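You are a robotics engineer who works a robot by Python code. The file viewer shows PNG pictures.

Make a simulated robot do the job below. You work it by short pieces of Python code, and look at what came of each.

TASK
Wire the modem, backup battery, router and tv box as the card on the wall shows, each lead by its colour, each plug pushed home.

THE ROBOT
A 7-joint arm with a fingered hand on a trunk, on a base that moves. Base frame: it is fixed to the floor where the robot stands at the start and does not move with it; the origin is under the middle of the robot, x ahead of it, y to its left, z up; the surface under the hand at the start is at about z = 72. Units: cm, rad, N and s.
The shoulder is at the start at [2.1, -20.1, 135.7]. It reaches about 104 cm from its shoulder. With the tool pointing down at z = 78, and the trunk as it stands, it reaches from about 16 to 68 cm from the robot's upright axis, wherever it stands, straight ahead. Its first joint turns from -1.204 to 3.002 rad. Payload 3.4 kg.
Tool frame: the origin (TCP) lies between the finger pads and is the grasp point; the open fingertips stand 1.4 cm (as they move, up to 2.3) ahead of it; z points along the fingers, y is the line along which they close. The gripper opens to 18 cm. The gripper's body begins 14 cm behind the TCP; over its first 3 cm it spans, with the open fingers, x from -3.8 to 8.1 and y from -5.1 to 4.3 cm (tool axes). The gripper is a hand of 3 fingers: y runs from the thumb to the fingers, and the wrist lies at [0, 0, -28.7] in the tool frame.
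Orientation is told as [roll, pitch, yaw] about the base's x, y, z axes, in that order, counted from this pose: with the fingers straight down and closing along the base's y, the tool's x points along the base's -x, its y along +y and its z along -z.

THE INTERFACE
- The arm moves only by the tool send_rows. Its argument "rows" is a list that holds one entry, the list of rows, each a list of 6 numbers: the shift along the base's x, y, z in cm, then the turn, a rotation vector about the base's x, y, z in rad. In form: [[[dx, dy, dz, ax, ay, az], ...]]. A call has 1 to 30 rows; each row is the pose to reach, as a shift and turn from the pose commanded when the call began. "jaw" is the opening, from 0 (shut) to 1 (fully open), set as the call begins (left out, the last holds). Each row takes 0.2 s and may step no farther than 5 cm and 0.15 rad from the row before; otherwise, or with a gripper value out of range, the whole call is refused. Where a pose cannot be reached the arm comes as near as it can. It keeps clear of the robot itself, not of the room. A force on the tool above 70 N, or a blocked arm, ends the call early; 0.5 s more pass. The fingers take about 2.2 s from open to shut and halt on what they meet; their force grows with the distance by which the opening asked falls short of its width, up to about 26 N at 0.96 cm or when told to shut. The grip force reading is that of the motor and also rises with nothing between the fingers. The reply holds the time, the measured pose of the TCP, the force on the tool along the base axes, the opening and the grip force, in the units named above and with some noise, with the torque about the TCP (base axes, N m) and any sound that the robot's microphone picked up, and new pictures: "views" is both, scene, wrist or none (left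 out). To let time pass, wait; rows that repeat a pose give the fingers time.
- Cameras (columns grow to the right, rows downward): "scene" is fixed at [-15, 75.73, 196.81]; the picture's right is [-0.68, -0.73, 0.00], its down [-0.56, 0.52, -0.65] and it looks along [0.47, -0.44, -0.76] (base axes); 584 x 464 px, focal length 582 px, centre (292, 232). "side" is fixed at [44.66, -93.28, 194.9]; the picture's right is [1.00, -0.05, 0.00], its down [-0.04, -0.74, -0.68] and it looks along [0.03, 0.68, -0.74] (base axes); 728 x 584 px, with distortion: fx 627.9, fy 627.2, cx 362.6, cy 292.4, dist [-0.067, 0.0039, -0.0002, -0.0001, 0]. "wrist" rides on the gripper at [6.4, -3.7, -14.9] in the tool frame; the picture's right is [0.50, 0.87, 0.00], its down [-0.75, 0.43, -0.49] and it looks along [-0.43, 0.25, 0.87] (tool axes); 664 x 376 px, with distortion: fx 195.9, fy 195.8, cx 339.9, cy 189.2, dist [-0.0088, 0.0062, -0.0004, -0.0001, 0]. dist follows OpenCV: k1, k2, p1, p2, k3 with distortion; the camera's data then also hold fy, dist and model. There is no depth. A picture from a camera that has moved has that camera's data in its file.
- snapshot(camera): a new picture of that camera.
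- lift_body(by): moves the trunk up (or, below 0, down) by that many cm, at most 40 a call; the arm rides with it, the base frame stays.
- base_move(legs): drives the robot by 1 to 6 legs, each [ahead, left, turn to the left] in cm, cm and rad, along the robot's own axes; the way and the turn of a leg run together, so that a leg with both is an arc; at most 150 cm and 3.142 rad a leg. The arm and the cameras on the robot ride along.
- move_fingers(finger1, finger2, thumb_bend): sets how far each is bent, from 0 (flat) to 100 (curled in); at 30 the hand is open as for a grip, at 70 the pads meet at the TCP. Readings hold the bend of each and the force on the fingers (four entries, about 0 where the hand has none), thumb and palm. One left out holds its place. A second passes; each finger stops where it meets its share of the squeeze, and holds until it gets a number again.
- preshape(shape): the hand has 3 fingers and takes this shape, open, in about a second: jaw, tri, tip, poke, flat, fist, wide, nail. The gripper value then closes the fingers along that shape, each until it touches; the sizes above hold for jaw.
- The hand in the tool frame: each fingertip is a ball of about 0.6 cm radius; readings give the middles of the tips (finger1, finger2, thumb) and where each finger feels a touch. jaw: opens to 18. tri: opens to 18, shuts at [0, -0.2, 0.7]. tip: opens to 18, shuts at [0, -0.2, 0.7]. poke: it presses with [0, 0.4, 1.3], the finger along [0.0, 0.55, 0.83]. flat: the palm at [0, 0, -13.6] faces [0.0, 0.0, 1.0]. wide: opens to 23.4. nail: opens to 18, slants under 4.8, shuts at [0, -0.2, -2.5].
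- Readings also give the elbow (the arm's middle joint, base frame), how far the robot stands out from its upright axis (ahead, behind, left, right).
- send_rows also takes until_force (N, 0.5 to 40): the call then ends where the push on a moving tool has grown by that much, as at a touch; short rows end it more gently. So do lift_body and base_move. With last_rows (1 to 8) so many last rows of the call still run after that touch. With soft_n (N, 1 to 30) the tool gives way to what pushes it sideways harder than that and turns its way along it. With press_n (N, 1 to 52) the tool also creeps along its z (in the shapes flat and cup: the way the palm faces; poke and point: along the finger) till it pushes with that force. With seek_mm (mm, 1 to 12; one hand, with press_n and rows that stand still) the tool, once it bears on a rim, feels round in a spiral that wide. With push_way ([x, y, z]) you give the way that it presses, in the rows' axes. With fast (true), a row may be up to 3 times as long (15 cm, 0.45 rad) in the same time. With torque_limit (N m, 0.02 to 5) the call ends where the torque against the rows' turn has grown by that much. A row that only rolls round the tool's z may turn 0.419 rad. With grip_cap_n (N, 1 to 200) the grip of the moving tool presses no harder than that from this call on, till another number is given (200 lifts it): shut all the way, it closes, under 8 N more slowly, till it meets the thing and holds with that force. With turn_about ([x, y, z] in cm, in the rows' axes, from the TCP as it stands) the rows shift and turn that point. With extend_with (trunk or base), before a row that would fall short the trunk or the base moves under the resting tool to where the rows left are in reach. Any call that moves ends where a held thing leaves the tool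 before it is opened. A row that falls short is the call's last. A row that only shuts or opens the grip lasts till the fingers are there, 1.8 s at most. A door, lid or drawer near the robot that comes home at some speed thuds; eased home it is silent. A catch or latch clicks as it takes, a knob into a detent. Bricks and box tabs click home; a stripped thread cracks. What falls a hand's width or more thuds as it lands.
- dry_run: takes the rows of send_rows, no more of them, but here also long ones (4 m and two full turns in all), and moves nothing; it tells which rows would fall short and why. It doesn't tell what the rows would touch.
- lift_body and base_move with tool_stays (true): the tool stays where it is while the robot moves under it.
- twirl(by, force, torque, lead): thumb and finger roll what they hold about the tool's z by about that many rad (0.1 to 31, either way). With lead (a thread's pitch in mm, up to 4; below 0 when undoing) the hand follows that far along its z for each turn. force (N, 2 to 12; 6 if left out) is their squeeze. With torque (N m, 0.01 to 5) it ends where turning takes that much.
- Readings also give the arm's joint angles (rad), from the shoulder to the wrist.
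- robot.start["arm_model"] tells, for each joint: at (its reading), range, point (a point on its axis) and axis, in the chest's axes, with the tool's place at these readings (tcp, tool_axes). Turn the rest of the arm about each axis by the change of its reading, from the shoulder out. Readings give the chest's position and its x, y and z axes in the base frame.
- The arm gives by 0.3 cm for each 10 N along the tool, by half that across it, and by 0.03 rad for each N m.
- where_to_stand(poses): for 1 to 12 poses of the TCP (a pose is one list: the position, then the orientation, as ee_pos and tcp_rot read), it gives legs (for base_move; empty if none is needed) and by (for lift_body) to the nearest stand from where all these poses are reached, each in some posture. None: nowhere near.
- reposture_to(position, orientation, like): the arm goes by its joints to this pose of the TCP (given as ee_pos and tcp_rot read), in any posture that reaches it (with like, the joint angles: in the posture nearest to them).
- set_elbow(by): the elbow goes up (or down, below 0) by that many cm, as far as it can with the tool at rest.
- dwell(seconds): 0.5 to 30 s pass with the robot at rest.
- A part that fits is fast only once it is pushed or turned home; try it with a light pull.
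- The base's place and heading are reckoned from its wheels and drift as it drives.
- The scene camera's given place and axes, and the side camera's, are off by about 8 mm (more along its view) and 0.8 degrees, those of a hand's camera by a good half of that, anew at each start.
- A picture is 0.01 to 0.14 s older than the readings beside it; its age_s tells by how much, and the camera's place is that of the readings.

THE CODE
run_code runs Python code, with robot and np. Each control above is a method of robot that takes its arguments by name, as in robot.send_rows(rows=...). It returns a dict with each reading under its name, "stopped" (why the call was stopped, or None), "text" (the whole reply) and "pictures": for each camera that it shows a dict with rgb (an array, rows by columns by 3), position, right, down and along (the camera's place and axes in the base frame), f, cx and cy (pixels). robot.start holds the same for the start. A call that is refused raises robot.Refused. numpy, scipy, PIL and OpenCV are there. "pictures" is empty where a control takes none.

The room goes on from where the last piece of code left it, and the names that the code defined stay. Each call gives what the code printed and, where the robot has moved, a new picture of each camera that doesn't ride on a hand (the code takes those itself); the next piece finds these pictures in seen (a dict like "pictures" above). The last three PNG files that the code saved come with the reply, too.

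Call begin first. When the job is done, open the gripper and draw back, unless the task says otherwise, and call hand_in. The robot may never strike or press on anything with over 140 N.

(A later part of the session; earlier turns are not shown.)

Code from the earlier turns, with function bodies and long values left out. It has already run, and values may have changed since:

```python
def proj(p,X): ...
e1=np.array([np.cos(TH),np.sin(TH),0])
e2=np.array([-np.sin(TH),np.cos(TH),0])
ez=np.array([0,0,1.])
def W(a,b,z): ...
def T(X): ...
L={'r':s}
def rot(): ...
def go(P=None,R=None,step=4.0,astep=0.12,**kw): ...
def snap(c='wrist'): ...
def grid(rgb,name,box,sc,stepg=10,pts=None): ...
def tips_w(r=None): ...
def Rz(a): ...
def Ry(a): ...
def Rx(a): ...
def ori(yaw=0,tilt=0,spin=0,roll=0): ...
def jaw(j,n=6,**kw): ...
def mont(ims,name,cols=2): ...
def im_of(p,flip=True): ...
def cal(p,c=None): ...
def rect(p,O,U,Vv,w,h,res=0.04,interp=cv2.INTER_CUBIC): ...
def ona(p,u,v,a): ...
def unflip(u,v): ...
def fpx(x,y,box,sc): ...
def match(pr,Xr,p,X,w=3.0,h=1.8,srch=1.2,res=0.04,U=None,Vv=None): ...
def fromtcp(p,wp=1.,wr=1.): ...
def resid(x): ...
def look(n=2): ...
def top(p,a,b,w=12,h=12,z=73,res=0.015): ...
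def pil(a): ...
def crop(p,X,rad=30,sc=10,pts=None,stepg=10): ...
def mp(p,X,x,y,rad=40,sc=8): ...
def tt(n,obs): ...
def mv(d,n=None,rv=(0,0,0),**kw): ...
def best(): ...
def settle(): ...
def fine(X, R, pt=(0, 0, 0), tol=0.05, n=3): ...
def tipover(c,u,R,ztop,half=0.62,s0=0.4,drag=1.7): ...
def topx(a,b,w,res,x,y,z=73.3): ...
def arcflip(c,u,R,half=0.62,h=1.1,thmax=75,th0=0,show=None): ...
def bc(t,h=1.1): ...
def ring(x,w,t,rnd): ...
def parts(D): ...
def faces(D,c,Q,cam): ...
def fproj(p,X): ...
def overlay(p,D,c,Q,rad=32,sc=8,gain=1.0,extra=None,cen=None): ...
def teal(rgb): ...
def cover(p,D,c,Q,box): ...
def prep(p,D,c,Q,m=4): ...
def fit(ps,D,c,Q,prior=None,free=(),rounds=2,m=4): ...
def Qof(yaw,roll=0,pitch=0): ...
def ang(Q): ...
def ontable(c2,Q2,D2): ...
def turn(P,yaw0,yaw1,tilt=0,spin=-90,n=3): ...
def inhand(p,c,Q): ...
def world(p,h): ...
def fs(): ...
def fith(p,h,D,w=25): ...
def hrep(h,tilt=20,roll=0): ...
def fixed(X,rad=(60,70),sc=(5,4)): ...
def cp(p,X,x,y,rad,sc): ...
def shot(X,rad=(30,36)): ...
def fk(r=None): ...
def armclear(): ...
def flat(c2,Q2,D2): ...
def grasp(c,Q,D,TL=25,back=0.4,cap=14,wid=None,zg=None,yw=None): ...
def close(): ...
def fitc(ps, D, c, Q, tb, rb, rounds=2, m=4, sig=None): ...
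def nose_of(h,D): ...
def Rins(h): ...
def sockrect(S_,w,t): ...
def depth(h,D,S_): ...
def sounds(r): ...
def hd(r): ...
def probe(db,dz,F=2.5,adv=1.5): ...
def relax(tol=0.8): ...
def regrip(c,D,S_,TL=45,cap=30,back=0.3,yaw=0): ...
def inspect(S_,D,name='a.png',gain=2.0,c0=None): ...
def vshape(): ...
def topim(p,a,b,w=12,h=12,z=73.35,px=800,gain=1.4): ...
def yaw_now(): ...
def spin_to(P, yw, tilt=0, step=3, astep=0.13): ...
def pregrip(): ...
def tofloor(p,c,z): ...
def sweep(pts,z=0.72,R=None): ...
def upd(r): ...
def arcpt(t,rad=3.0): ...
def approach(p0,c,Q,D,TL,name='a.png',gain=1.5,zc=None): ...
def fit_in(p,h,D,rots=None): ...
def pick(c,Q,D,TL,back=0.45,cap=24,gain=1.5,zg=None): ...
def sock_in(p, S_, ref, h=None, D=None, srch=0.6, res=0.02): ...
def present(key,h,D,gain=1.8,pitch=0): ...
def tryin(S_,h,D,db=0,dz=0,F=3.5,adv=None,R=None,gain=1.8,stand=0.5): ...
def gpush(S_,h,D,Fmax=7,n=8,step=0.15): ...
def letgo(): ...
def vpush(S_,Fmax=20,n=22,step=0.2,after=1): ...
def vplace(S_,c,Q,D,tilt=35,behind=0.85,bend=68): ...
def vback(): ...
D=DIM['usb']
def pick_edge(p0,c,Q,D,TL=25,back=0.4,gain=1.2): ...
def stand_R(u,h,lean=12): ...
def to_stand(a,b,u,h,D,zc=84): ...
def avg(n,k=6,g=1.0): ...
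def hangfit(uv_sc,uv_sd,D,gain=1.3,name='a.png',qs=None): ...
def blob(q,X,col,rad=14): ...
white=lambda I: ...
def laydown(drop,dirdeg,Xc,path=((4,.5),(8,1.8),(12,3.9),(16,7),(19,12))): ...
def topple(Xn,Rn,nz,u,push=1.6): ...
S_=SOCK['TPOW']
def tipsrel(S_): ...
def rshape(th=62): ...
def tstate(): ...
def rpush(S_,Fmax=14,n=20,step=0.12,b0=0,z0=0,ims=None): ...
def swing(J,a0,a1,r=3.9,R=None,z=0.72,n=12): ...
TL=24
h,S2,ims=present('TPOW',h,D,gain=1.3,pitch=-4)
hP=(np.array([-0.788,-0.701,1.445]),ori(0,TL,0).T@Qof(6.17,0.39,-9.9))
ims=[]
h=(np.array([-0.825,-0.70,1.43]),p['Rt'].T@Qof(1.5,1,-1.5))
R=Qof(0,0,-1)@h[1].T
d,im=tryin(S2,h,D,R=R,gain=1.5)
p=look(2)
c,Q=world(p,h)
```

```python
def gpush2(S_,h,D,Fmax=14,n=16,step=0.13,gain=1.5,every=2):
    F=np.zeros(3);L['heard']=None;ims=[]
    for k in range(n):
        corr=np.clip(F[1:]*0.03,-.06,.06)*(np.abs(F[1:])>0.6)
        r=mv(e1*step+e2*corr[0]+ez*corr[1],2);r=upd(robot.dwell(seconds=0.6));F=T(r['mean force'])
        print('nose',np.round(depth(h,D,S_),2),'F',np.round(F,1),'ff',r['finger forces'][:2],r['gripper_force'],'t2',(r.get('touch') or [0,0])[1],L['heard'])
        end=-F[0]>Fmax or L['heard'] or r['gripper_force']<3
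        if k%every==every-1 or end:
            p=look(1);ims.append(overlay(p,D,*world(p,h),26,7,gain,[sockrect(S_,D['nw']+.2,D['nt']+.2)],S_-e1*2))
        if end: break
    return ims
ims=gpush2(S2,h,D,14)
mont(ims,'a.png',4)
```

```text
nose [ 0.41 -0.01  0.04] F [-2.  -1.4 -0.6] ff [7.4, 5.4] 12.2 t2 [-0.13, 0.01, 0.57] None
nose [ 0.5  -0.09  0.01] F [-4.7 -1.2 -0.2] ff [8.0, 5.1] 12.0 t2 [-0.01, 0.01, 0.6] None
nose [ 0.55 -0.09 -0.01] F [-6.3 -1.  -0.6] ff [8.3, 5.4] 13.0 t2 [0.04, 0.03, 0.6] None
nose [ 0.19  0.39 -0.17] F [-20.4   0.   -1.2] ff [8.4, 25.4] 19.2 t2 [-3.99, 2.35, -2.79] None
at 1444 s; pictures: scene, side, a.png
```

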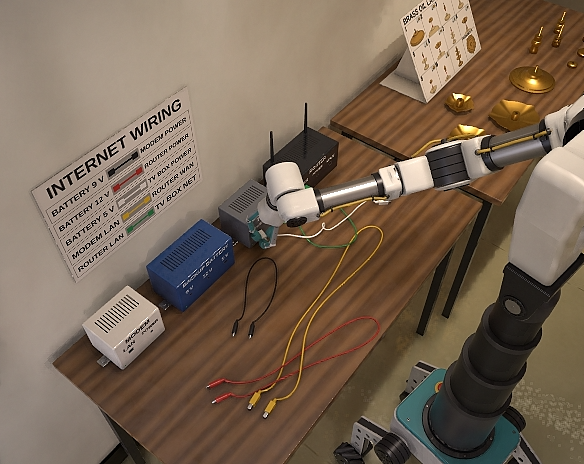

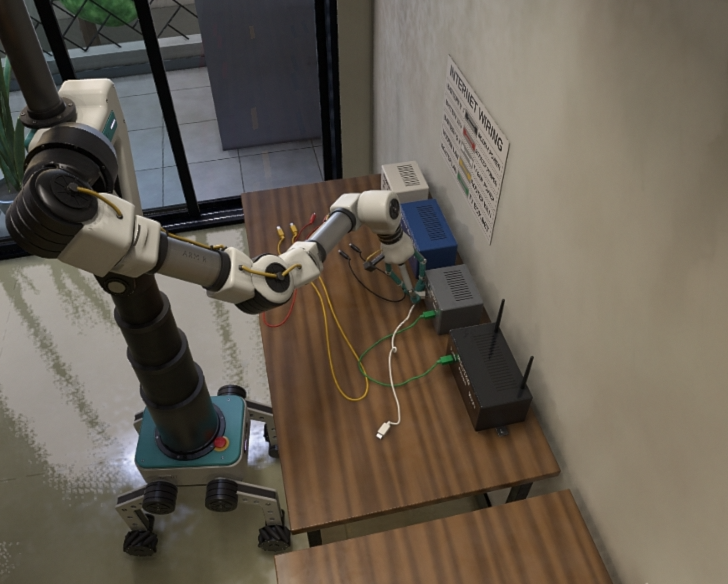

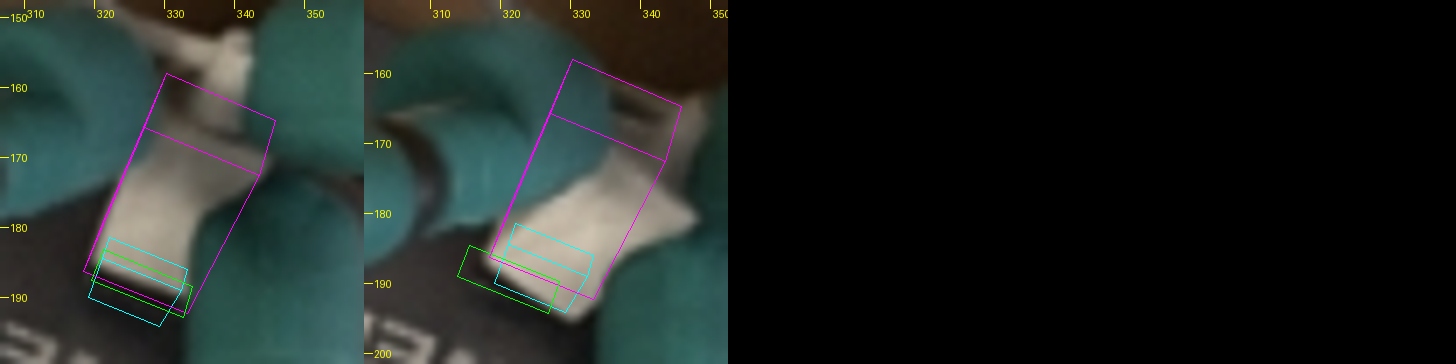

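```python
fs();print(L['r']['bend'])
mv(-e1*0.35,2);upd(robot.move_fingers(finger2=70));settle();fs();print(L['r']['bend'],depth(h,D,S2))
p=look(2);mont([overlay(p,D,*world(p,h),30,8,1.5,[sockrect(S2,D['nw']+.2,D['nt']+.2)],S2-e1*2)]+fixed(S2-e1*2,(25,30),(10,9)),'a.png',3)
```

```text
ff [8.3, 25.7, 0.0] gf 19.3 tips [[0.36, 0.89, 0.86], [-0.81, 0.9, 0.94], [0.05, -1.36, 0.85]] touch [[0.14, 0.68, 0.93], [-3.96, 2.37, -2.79], [-0.02, -0.87, 0.8]] F [-21.097   0.356  -1.02 ]
[69.0, 67.0, 68.0]
ff [5.8, 12.4, 0.0] gf 13.8 tips [[0.75, 0.27, 0.75], [-0.97, 0.8, 0.86], [0.02, -1.56, 0.81]] touch [[0.67, 0.1, 0.93], [-3.92, 2.21, -2.56], [0.0, -1.16, 0.91]] F [-11.754   3.218  -2.21 ]
[70.0, 67.0, 67.0] [ 0.083  0.343 -0.2  ]
at 1448 s; pictures: scene, side, a.png
```

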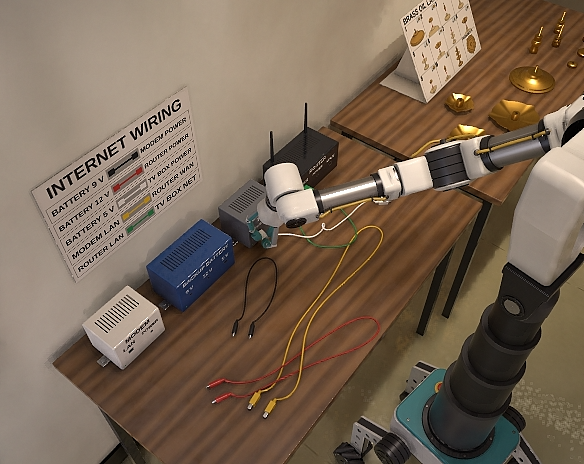

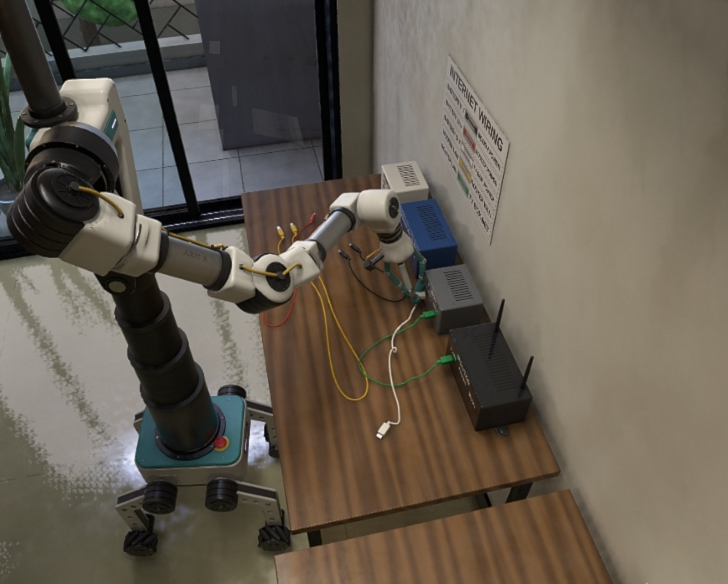

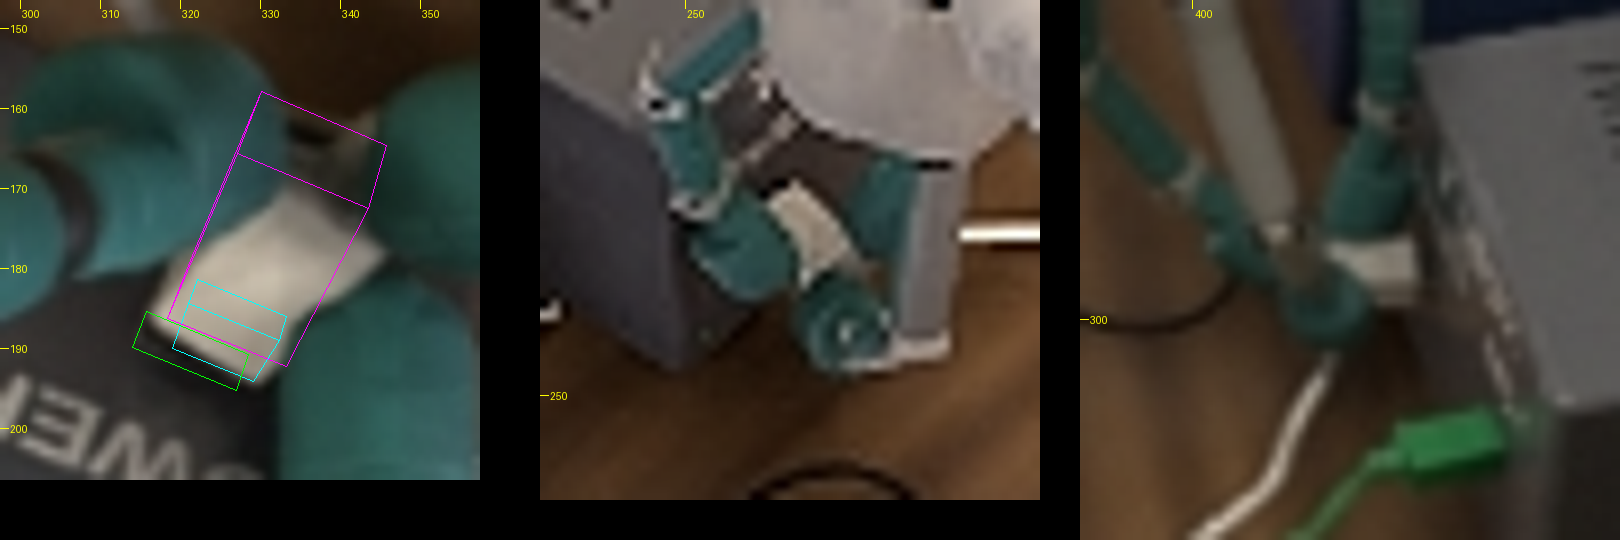

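```python
tp=rot()@np.array([0,-0.5,0.9])
r=mv(-e2*0.45+ez*0.1-e1*0.05,2,rv=-e2*np.radians(12),turn_about=list(map(float,tp)));settle();fs();print(L['r']['bend'],depth(h,D,S2),'tilt',np.degrees(np.arcsin(T(rot()[:,2])[0])))
p=look(2);mont([overlay(p,D,*world(p,h),30,8,1.5,[sockrect(S2,D['nw']+.2,D['nt']+.2)],S2-e1*2)]+fixed(S2-e1*2,(25,30),(10,9)),'a.png',3)
```

```text
ff [2.8, 6.8, 0.0] gf 7.4 tips [[1.06, 0.51, 0.98], [-2.04, 0.14, 0.98], [-0.01, -0.84, 0.66]] touch [[1.01, 0.31, 1.31], [-4.58, 1.63, -1.74], [0.14, -0.97, 1.34]] F [-9.982  1.491  0.65 ]
[67.0, 64.0, 68.0] [ 0.216 -0.191  0.852] tilt 29.57206582534671
at 1454 s; pictures: scene, side, a.png
```

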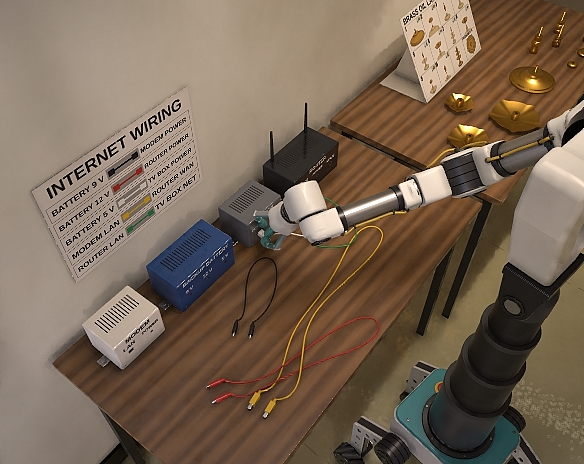

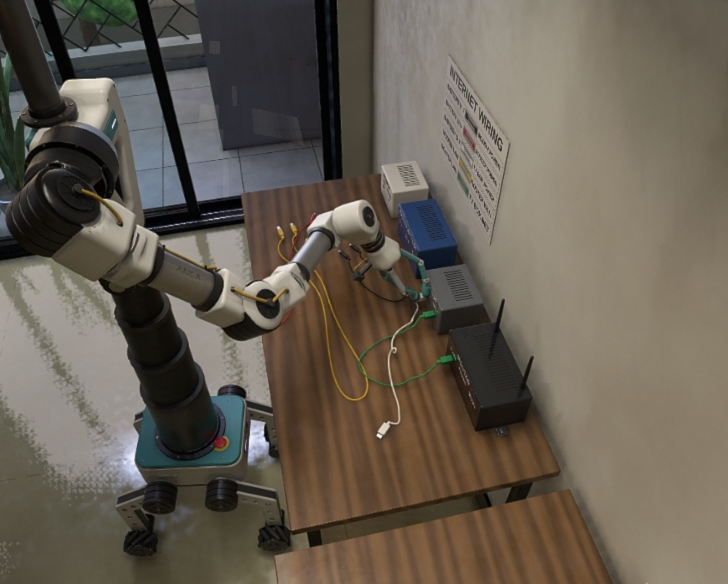

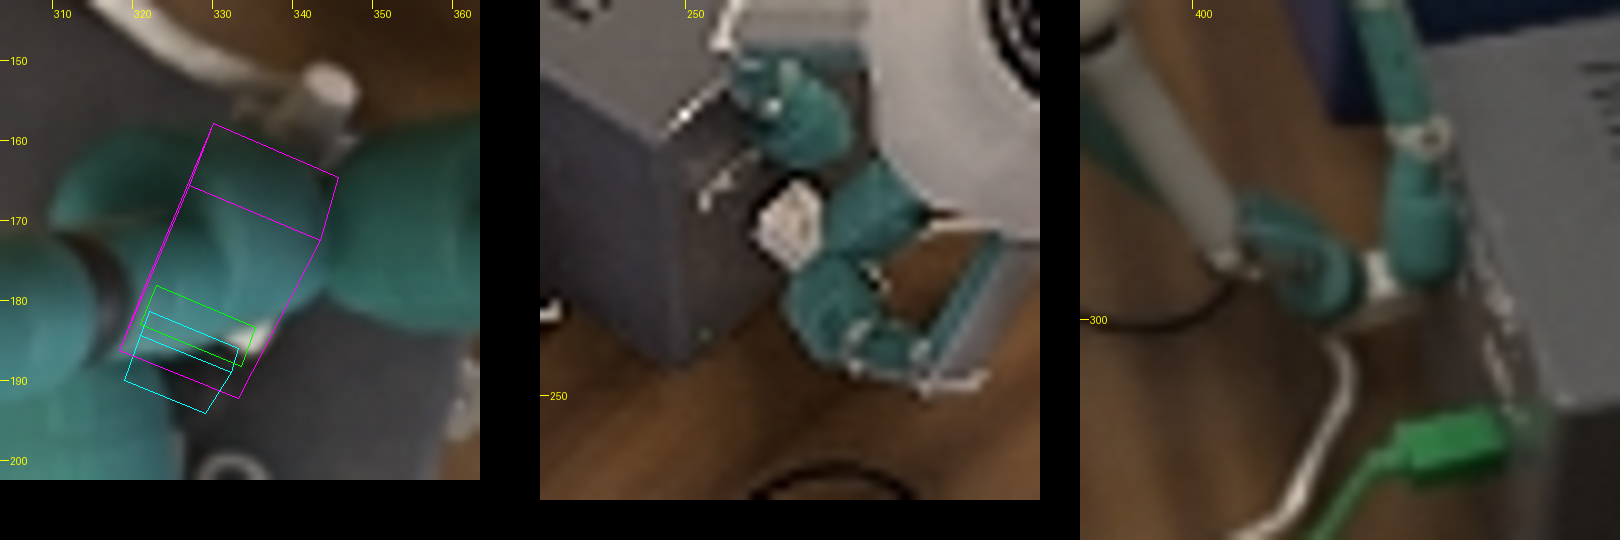

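```python
upd(robot.move_fingers(finger1=62,thumb_bend=58));fs()
mv(-e1*2.0+ez*1.2,1);upd(robot.move_fingers(finger2=68));mv(-e1*2+ez*2,2);settle();fs()
upd(robot.preshape(shape='jaw'));upd(robot.move_fingers(finger1=50,finger2=50,thumb_bend=50))
go(S_+W(-6,0,5),ori(0,15,-30));p1=look(3)
mont([crop(dict(p1,rgb=p1['rgb']*1.3),S_-e1*2,50,6)]+fixed(S2-e1*2,(25,30),(10,9)),'a.png',3)
```

```text
ff [0.1, 8.1, 0.0] gf 3.9 tips [[2.03, 1.22, 0.88], [-2.25, -2.08, 0.21], [0.04, -3.56, 0.71]] touch [None, [-5.02, -0.1, -1.98], None] F [-8.518  3.207  0.08 ]
ff [0.1, 0.1, 0.0] gf 0.1 tips [[2.03, 1.22, 0.88], [-1.06, 0.59, 0.78], [0.02, -3.54, 0.88]] touch None F [ 0.043  0.307 -0.32 ]
at 1466 s; pictures: scene, side, a.png
```

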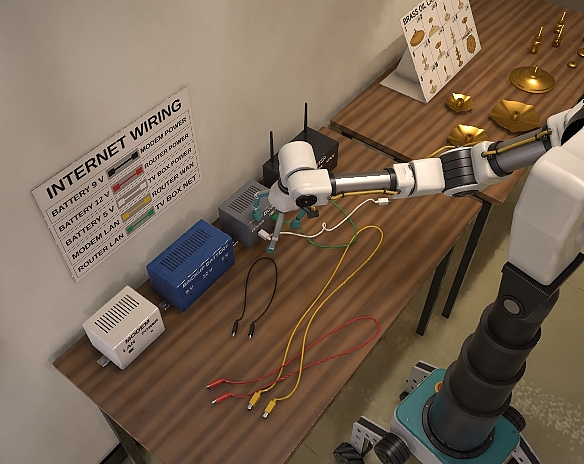

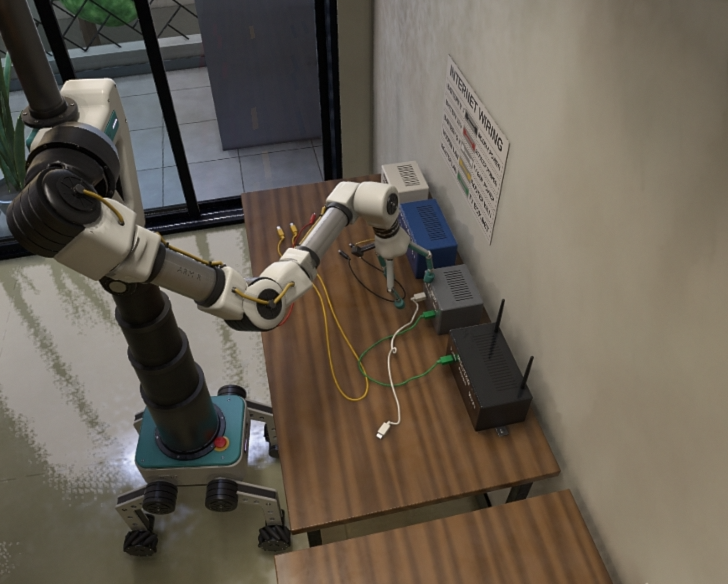

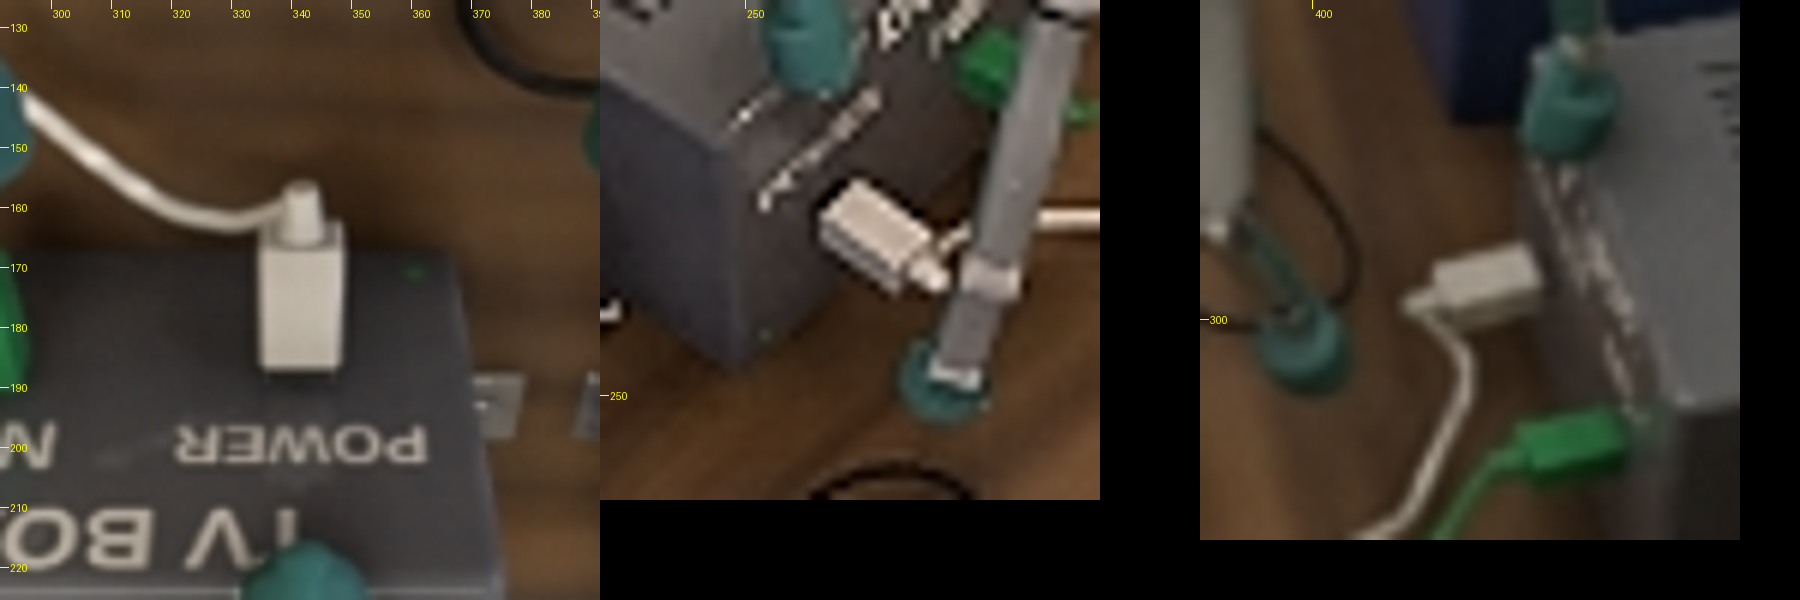

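```python
c,Q,p1,p2=inspect(S_,D,gain=1.3)
```

```text
[-2.046 -0.008 -0.273] [ 0.058 -7.306  3.713] 13.597603413253953 gap 0.68
at 1471 s; pictures: scene, side, a.png
```

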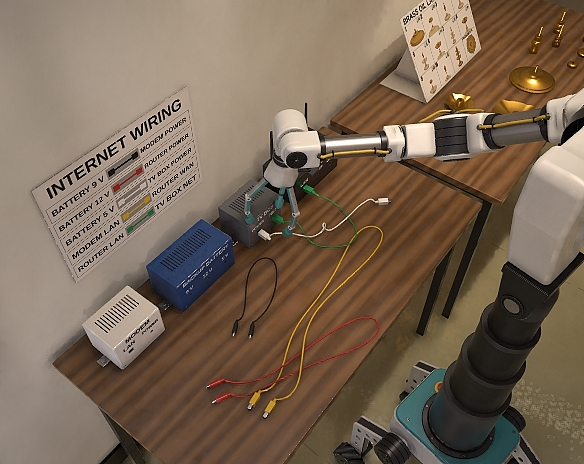

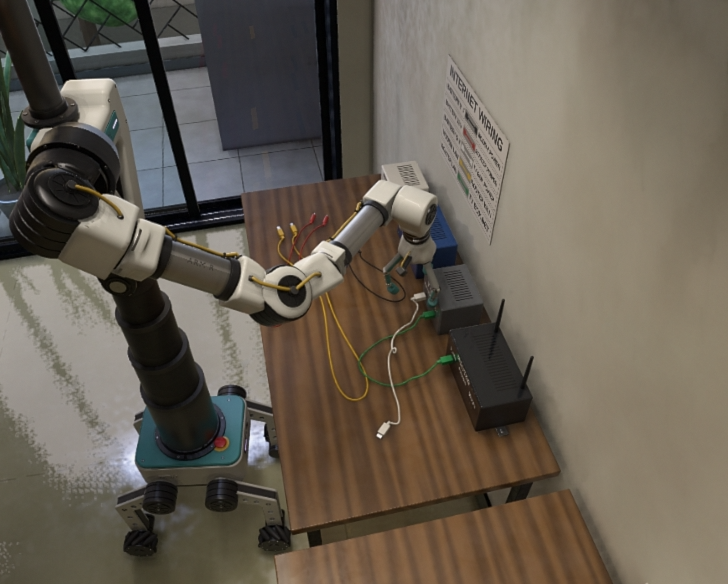

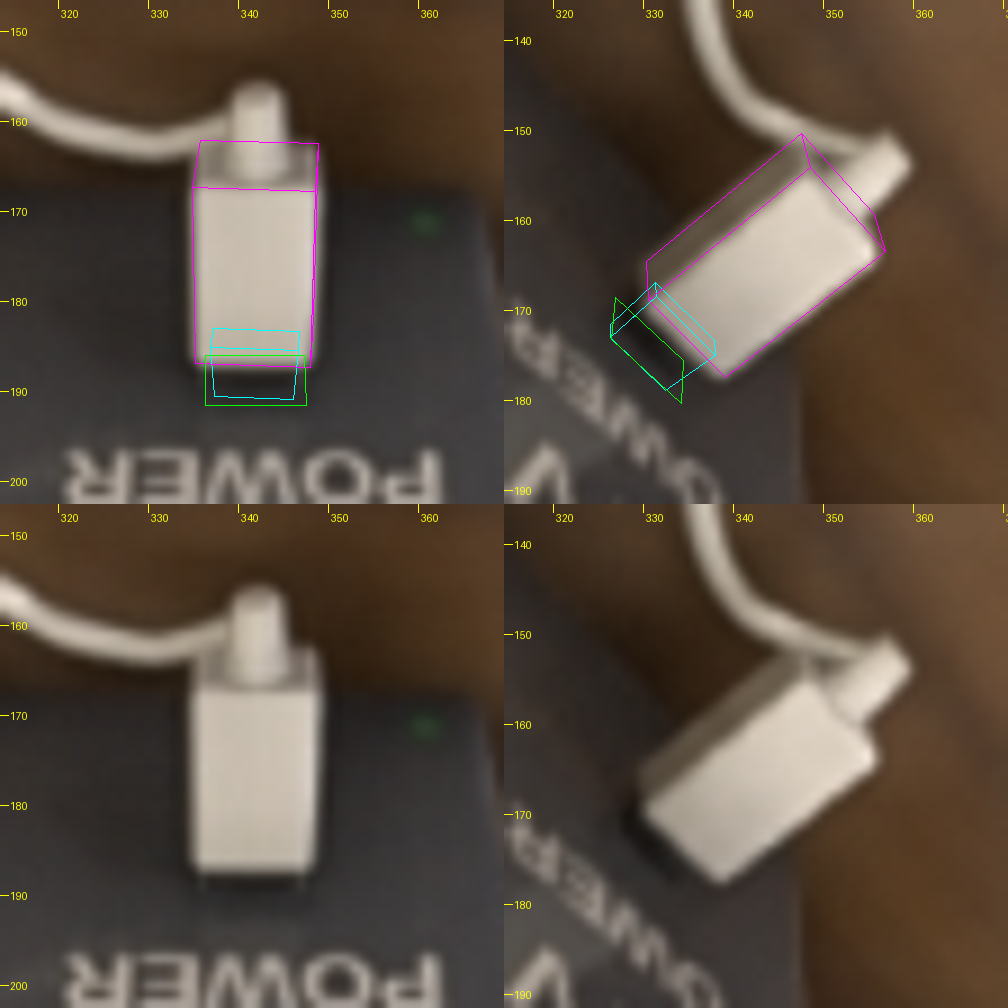

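```python
go(S_+W(-9,0,8),ori(0,25,30));upd(robot.preshape(shape='tip'));jaw(0,12,grip_cap_n=20);settle();fs()
PP=np.mean(L['r']['fingertips'],0);print(PP)
R=ori(0,66,90)
end=c-Q[:,0]*(D['L']/2+0.95);print('relief end',T(end-S_))
go(S_+W(-10,0,5),ori(0,50,80));armclear()
go(end+W(-2.0,0,1.5)-R@PP,R,step=1.5,astep=.08);armclear();print(L['r']['joint angles'])
p=look(2);c2,Q2,e=fitc([p],D,c,Q,[e1,e2],[ez]);print(T(c2-S_),ang(Q2),e)
mont([overlay(p,D,c2,Q2,40,6,1.3,[sockrect(S_,1.4,.65)],S_-e1*3)]+fixed(S_-e1*5,(40,48),(6,5)),'a.png',3)
```

```text
ff [0.0, 0.0, 0.1] gf 20.4 tips [[0.26, 0.41, 0.77], [-0.49, 0.45, 0.73], [0.02, -0.14, 0.6]] touch None F [-0.07 -0.11 -0.03]
[-0.07  0.24  0.7 ]
relief end [-4.353 -0.01  -0.569]
arm clear: table 16.9 wall 42.3 elbow [ 24.537 -30.099 109.036]
arm clear: table 6.2 wall 43.3 elbow [ 23.544 -26.436 107.009]
[0.756, 0.141, -1.965, 1.225, -0.524, -1.155, -1.054]
[-2.037  0.061 -0.273] [ 0.163 -7.306  3.713] 9.292817495428094
at 1486 s; pictures: scene, side, a.png
```

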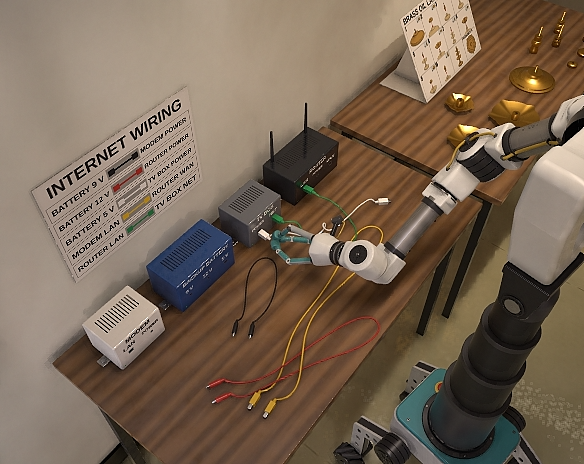

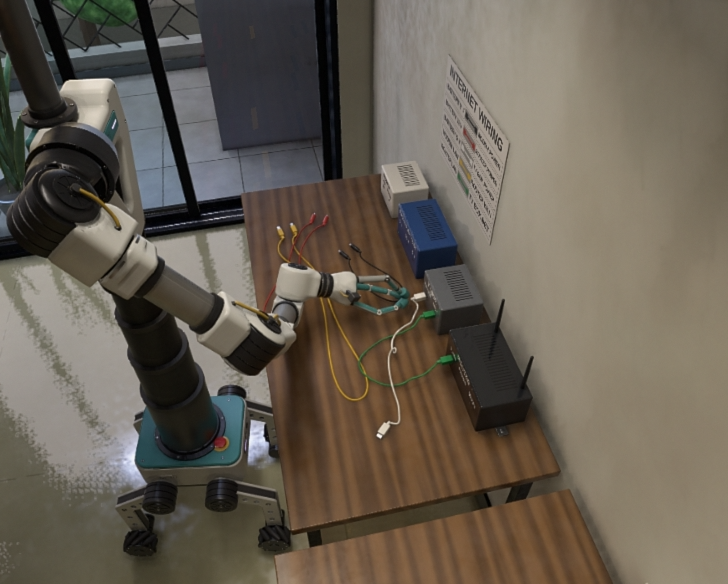

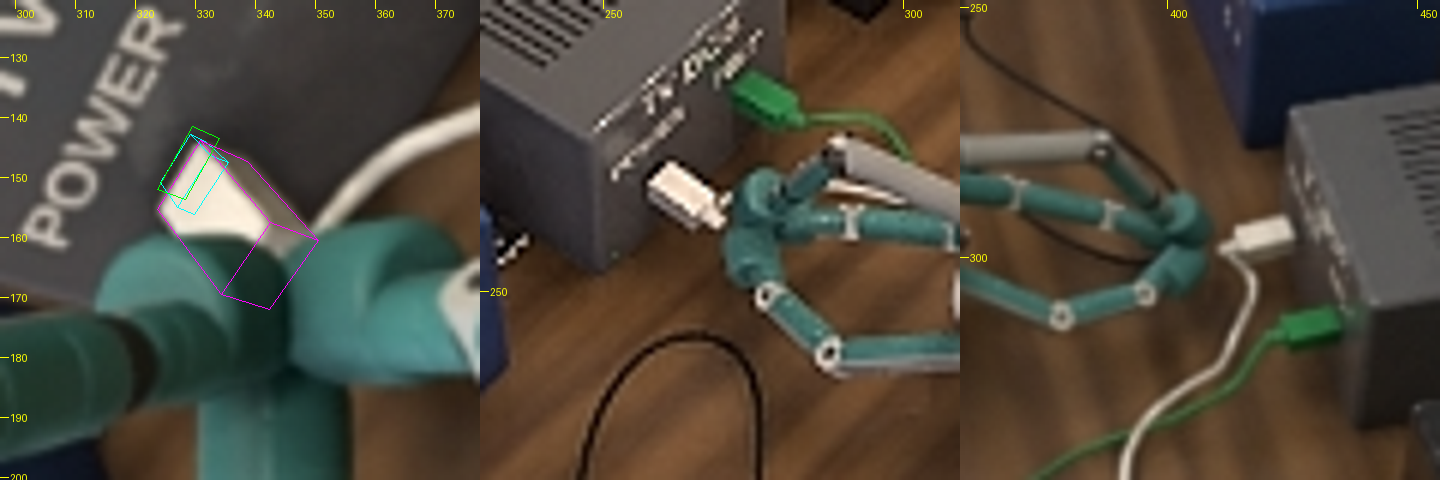

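```python
mv(W(-1.5,0,0.8),2)
for j in (0.03,0.012):
    jaw(j,10,grip_cap_n=200);settle();fs();print(L['r']['gripper_width'])
p=look(2)
mont([overlay(p,D,c2,Q2,40,6,1.3,[sockrect(S_,1.4,.65)],S_-e1*3)]+fixed(S_-e1*5,(40,48),(6,5)),'a.png',3)
```

```text
ff [0.0, 0.0, 0.0] gf 0.0 tips [[0.83, 0.38, 0.6], [-0.78, 0.42, 0.75], [-0.05, -0.94, 0.72]] touch None F [-0.26   0.197  0.13 ]
0.52
ff [0.0, 0.0, 0.0] gf 25.7 tips [[0.31, 0.38, 0.78], [-0.35, 0.28, 0.69], [-0.02, -0.14, 0.49]] touch None F [-0.12  -0.284 -0.38 ]
0.02
at 1493 s; pictures: scene, side, a.png
```

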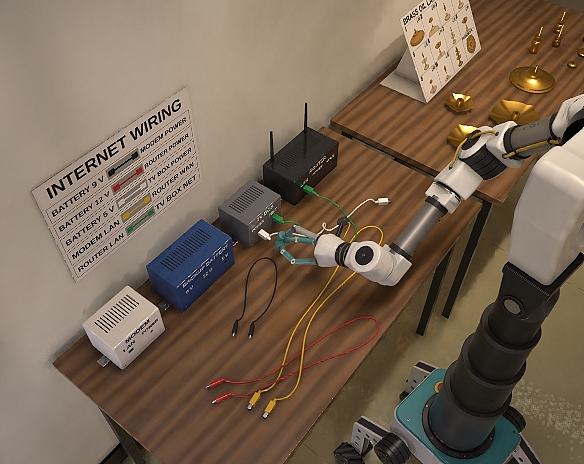

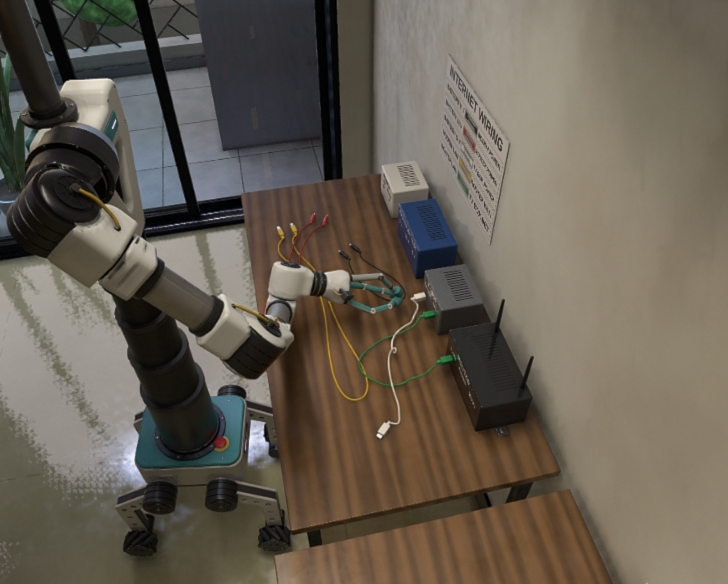

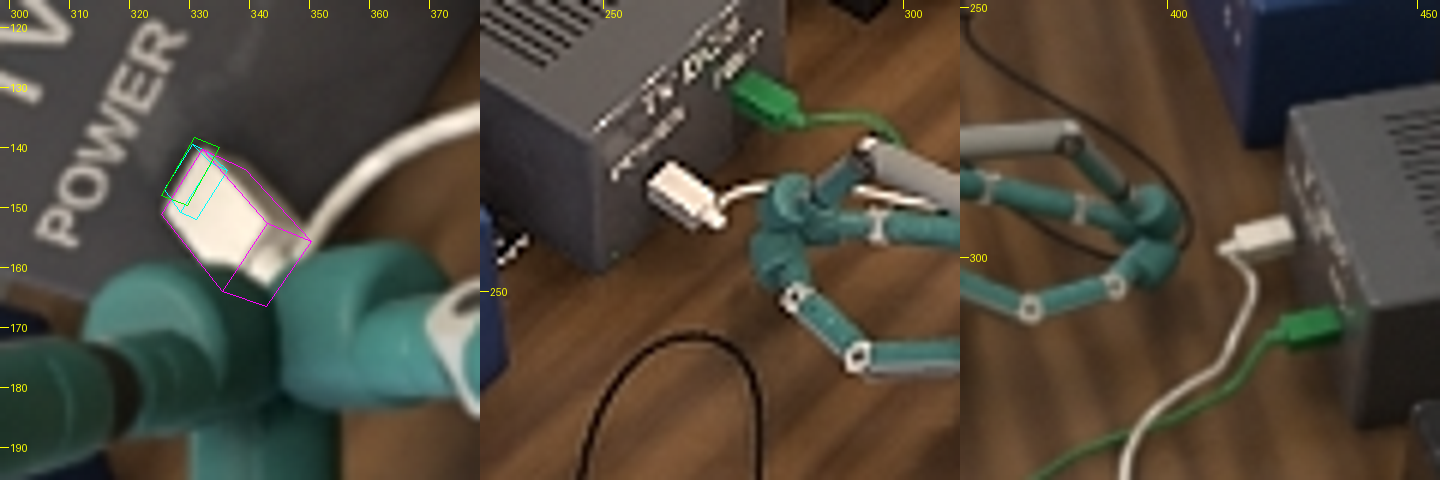

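```python
PP=np.mean(L['r']['fingertips'],0);print(PP)
X=S_+W(-5.35,0.03,-0.47)
go(X-e1*1-R@PP,R,step=1);print(fine(X,R,PP,n=2));armclear()
def tp3(S_):
    P,Rt=best();return T(P+Rt@np.mean(L['r']['fingertips'],0)-S_)
qs=[avg('scene',6),avg('side',6)];p=look(2)
tips=p['Pt']+np.array(L['r']['fingertips'])@p['Rt'].T
ims=[crop(q,S_-e1*4,16,18,pts=proj(q,np.r_[tips,[end]])) for q in qs]+[crop(dict(p,rgb=p['rgb']*1.3),S_-e1*4,32,9,pts=proj(p,np.r_[tips,[end]]))]
mont(ims,'a.png',3)
```

```text
[-0.02   0.173  0.653]
[-0.003  0.03   0.062]
arm clear: table 5.0 wall 42.3 elbow [ 23.708 -25.185 106.851]
at 1498 s; pictures: scene, side, a.png
```

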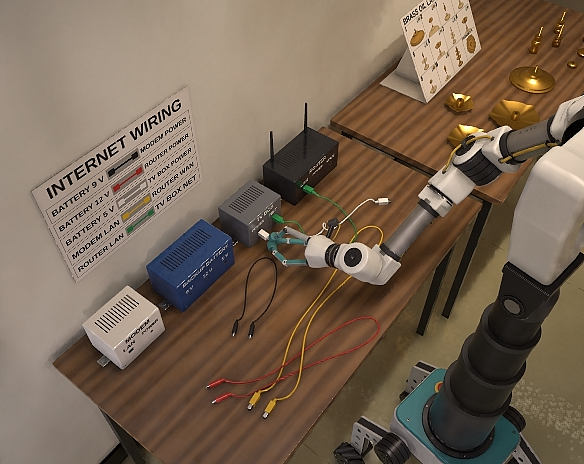

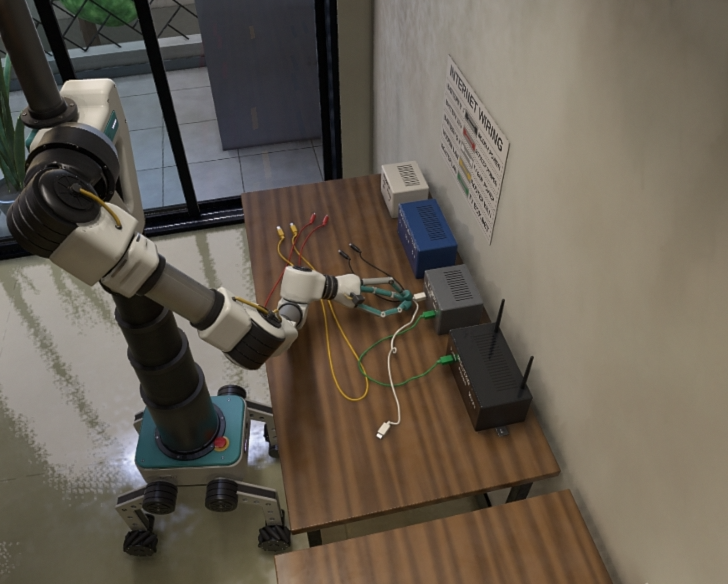

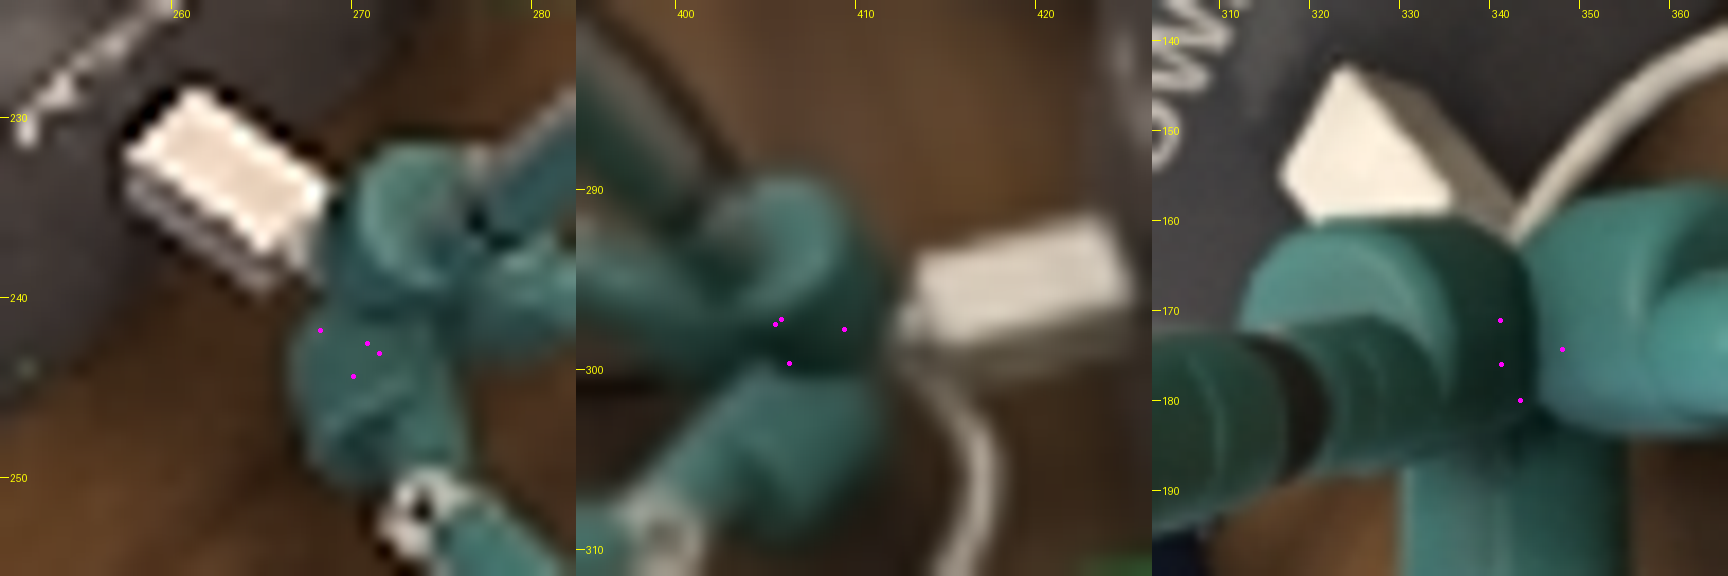

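```python
def pstate(S_):
    r=upd(robot.dwell(seconds=0.5));t=tp3(S_);F=T(r['mean force']);print('tips',np.round(t,2),'F',np.round(F,1),'ff',r['finger forces'][:3],r['finger forces'][4],r.get('touch'),L['heard']);return t,F
L['heard']=None;ims=[]
for k in range(10):
    mv(e1*0.1,2);t,F=pstate(S_)
    if -F[0]>2.0: break
qs=[avg('scene',4),avg('side',4)];p=look(2)
mont([crop(q,S_-e1*3,16,18) for q in qs]+[crop(dict(p,rgb=p['rgb']*1.3),S_-e1*3,32,9)],'a.png',3)
```

```text
tips [-5.31  0.06 -0.4 ] F [ 0.4 -0.1 -0. ] ff [0.1, 0.0, 0.0] 0.0 None None
tips [-5.17 -0.02 -0.44] F [ 0.4 -0.  -0.1] ff [0.0, 0.1, 0.0] 0.0 None None
tips [-5.06 -0.01 -0.43] F [-0.3 -0.1 -0.3] ff [0.0, 0.1, 0.0] 0.0 None None
tips [-4.89  0.05 -0.32] F [-0.8  0.2  0.5] ff [0.1, 0.0, 0.0] 0.1 None None
tips [-4.86  0.08 -0.32] F [-2.  -0.3  0.3] ff [0.0, 0.0, 0.1] 0.0 None None
tips [-4.84  0.08 -0.32] F [-3.3 -0.1  0.3] ff [0.0, 0.1, 0.0] 0.0 None None
at 1507 s; pictures: scene, side, a.png
```

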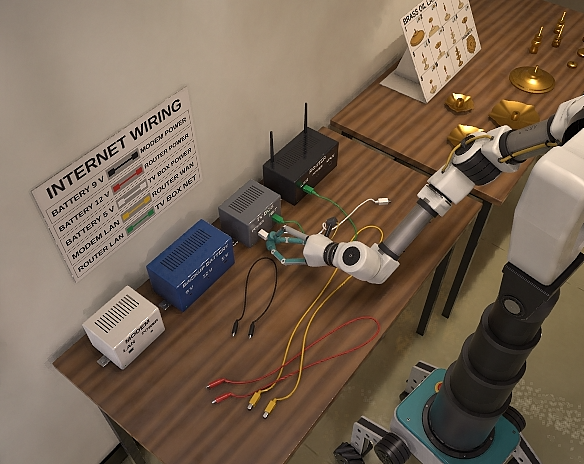

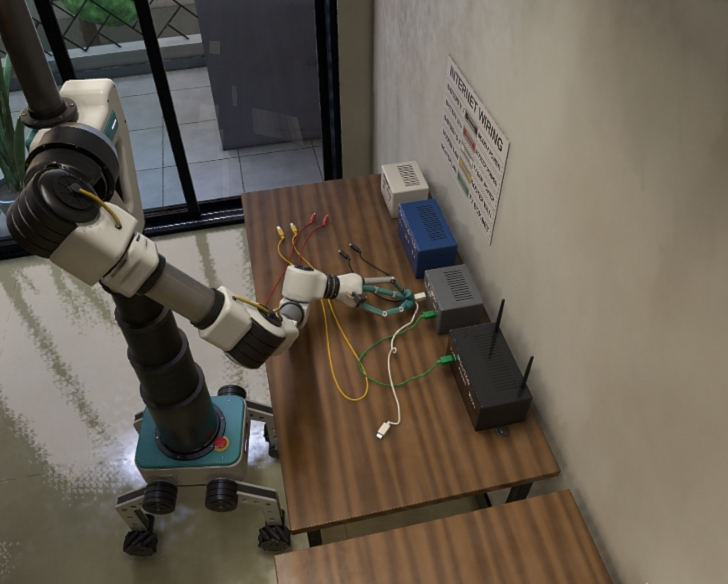

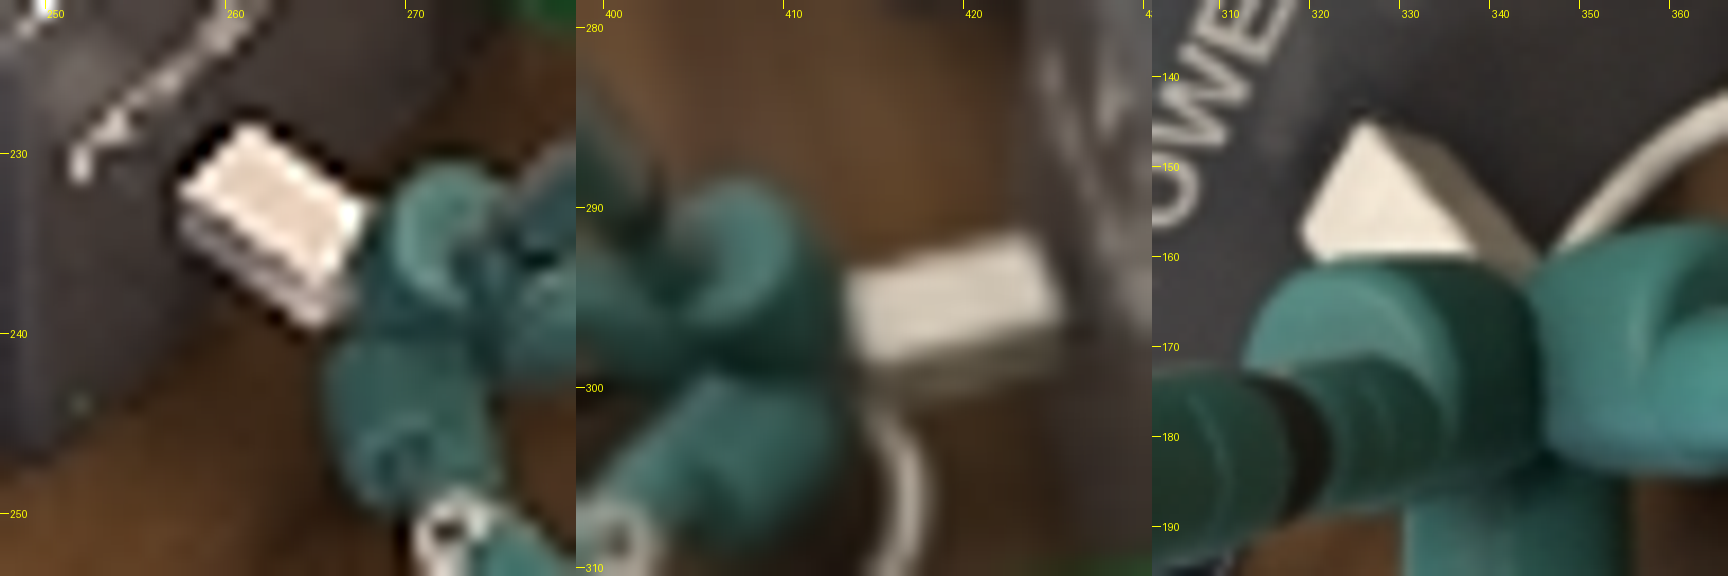

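```python
def ppush(S_,Fmax=25,n=16,step=0.13,b0=0,z0=0,every=2):
    ims=[];L['heard']=None;t,F=pstate(S_);cnt=0;Fp=0
    for k in range(n):
        corr=np.clip(-(t[1:]-[b0,z0])*0.4,-.08,.08)
        mv(e1*step+e2*corr[0]+ez*corr[1],2);t,F=pstate(S_)
        end=-F[0]>Fmax or np.hypot(*F[1:])>3+.2*abs(F[0]) or (-F[0]<0.7 and k>1 and not L['heard'] and Fp>2)
        Fp=-F[0]
        if L['heard']:
            if cnt>=1 or -F[0]>12: end=True
            cnt+=1
        if k%every==every-1 or end: p=look(1);ims.append(crop(dict(p,rgb=p['rgb']*1.3),S_-e1*2.5,26,7))
        if end: break
    return ims
mv(ez*0.15,2);pstate(S_);mv(ez*0.12,2)
ims=ppush(S_,25,b0=0.03,z0=0.0)
mont(ims+fixed(S_-e1*3,(18,18),(10,10)),'a.png',4)
```

```text
tips [-4.97  0.16 -0.34] F [-4.1 -0.5 -0.5] ff [0.0, 0.1, 0.0] 0.0 None None
tips [-4.83  0.09 -0.3 ] F [-3.1  0.2 -0.4] ff [0.0, 0.1, 0.0] 0.0 None None
tips [-4.93  0.1  -0.22] F [-5.9  0.1 -0.8] ff [0.0, 0.0, 0.1] 0.0 None None
tips [-4.76  0.15 -0.06] F [-7.1 -0.1 -0.4] ff [0.1, 0.1, 0.0] 0.0 None None
tips [-4.87  0.11 -0.02] F [-8.9  0.1 -0.5] ff [0.0, 0.0, 0.0] 0.0 None None
tips [-4.79  0.1  -0.17] F [-10.7  -0.2  -0.3] ff [0.0, 0.0, 0.0] 0.1 None None
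** EXTRA {'heard': 'snap'}
tips [-4.5   0.1  -0.01] F [-7.9  0.2 -0.1] ff [0.1, 0.0, 0.0] 0.1 None snap
tips [-4.34  0.04 -0.03] F [-9.2 -0.2  0.3] ff [0.1, 0.1, 0.0] 0.0 None snap
at 1524 s; pictures: scene, side, a.png
```

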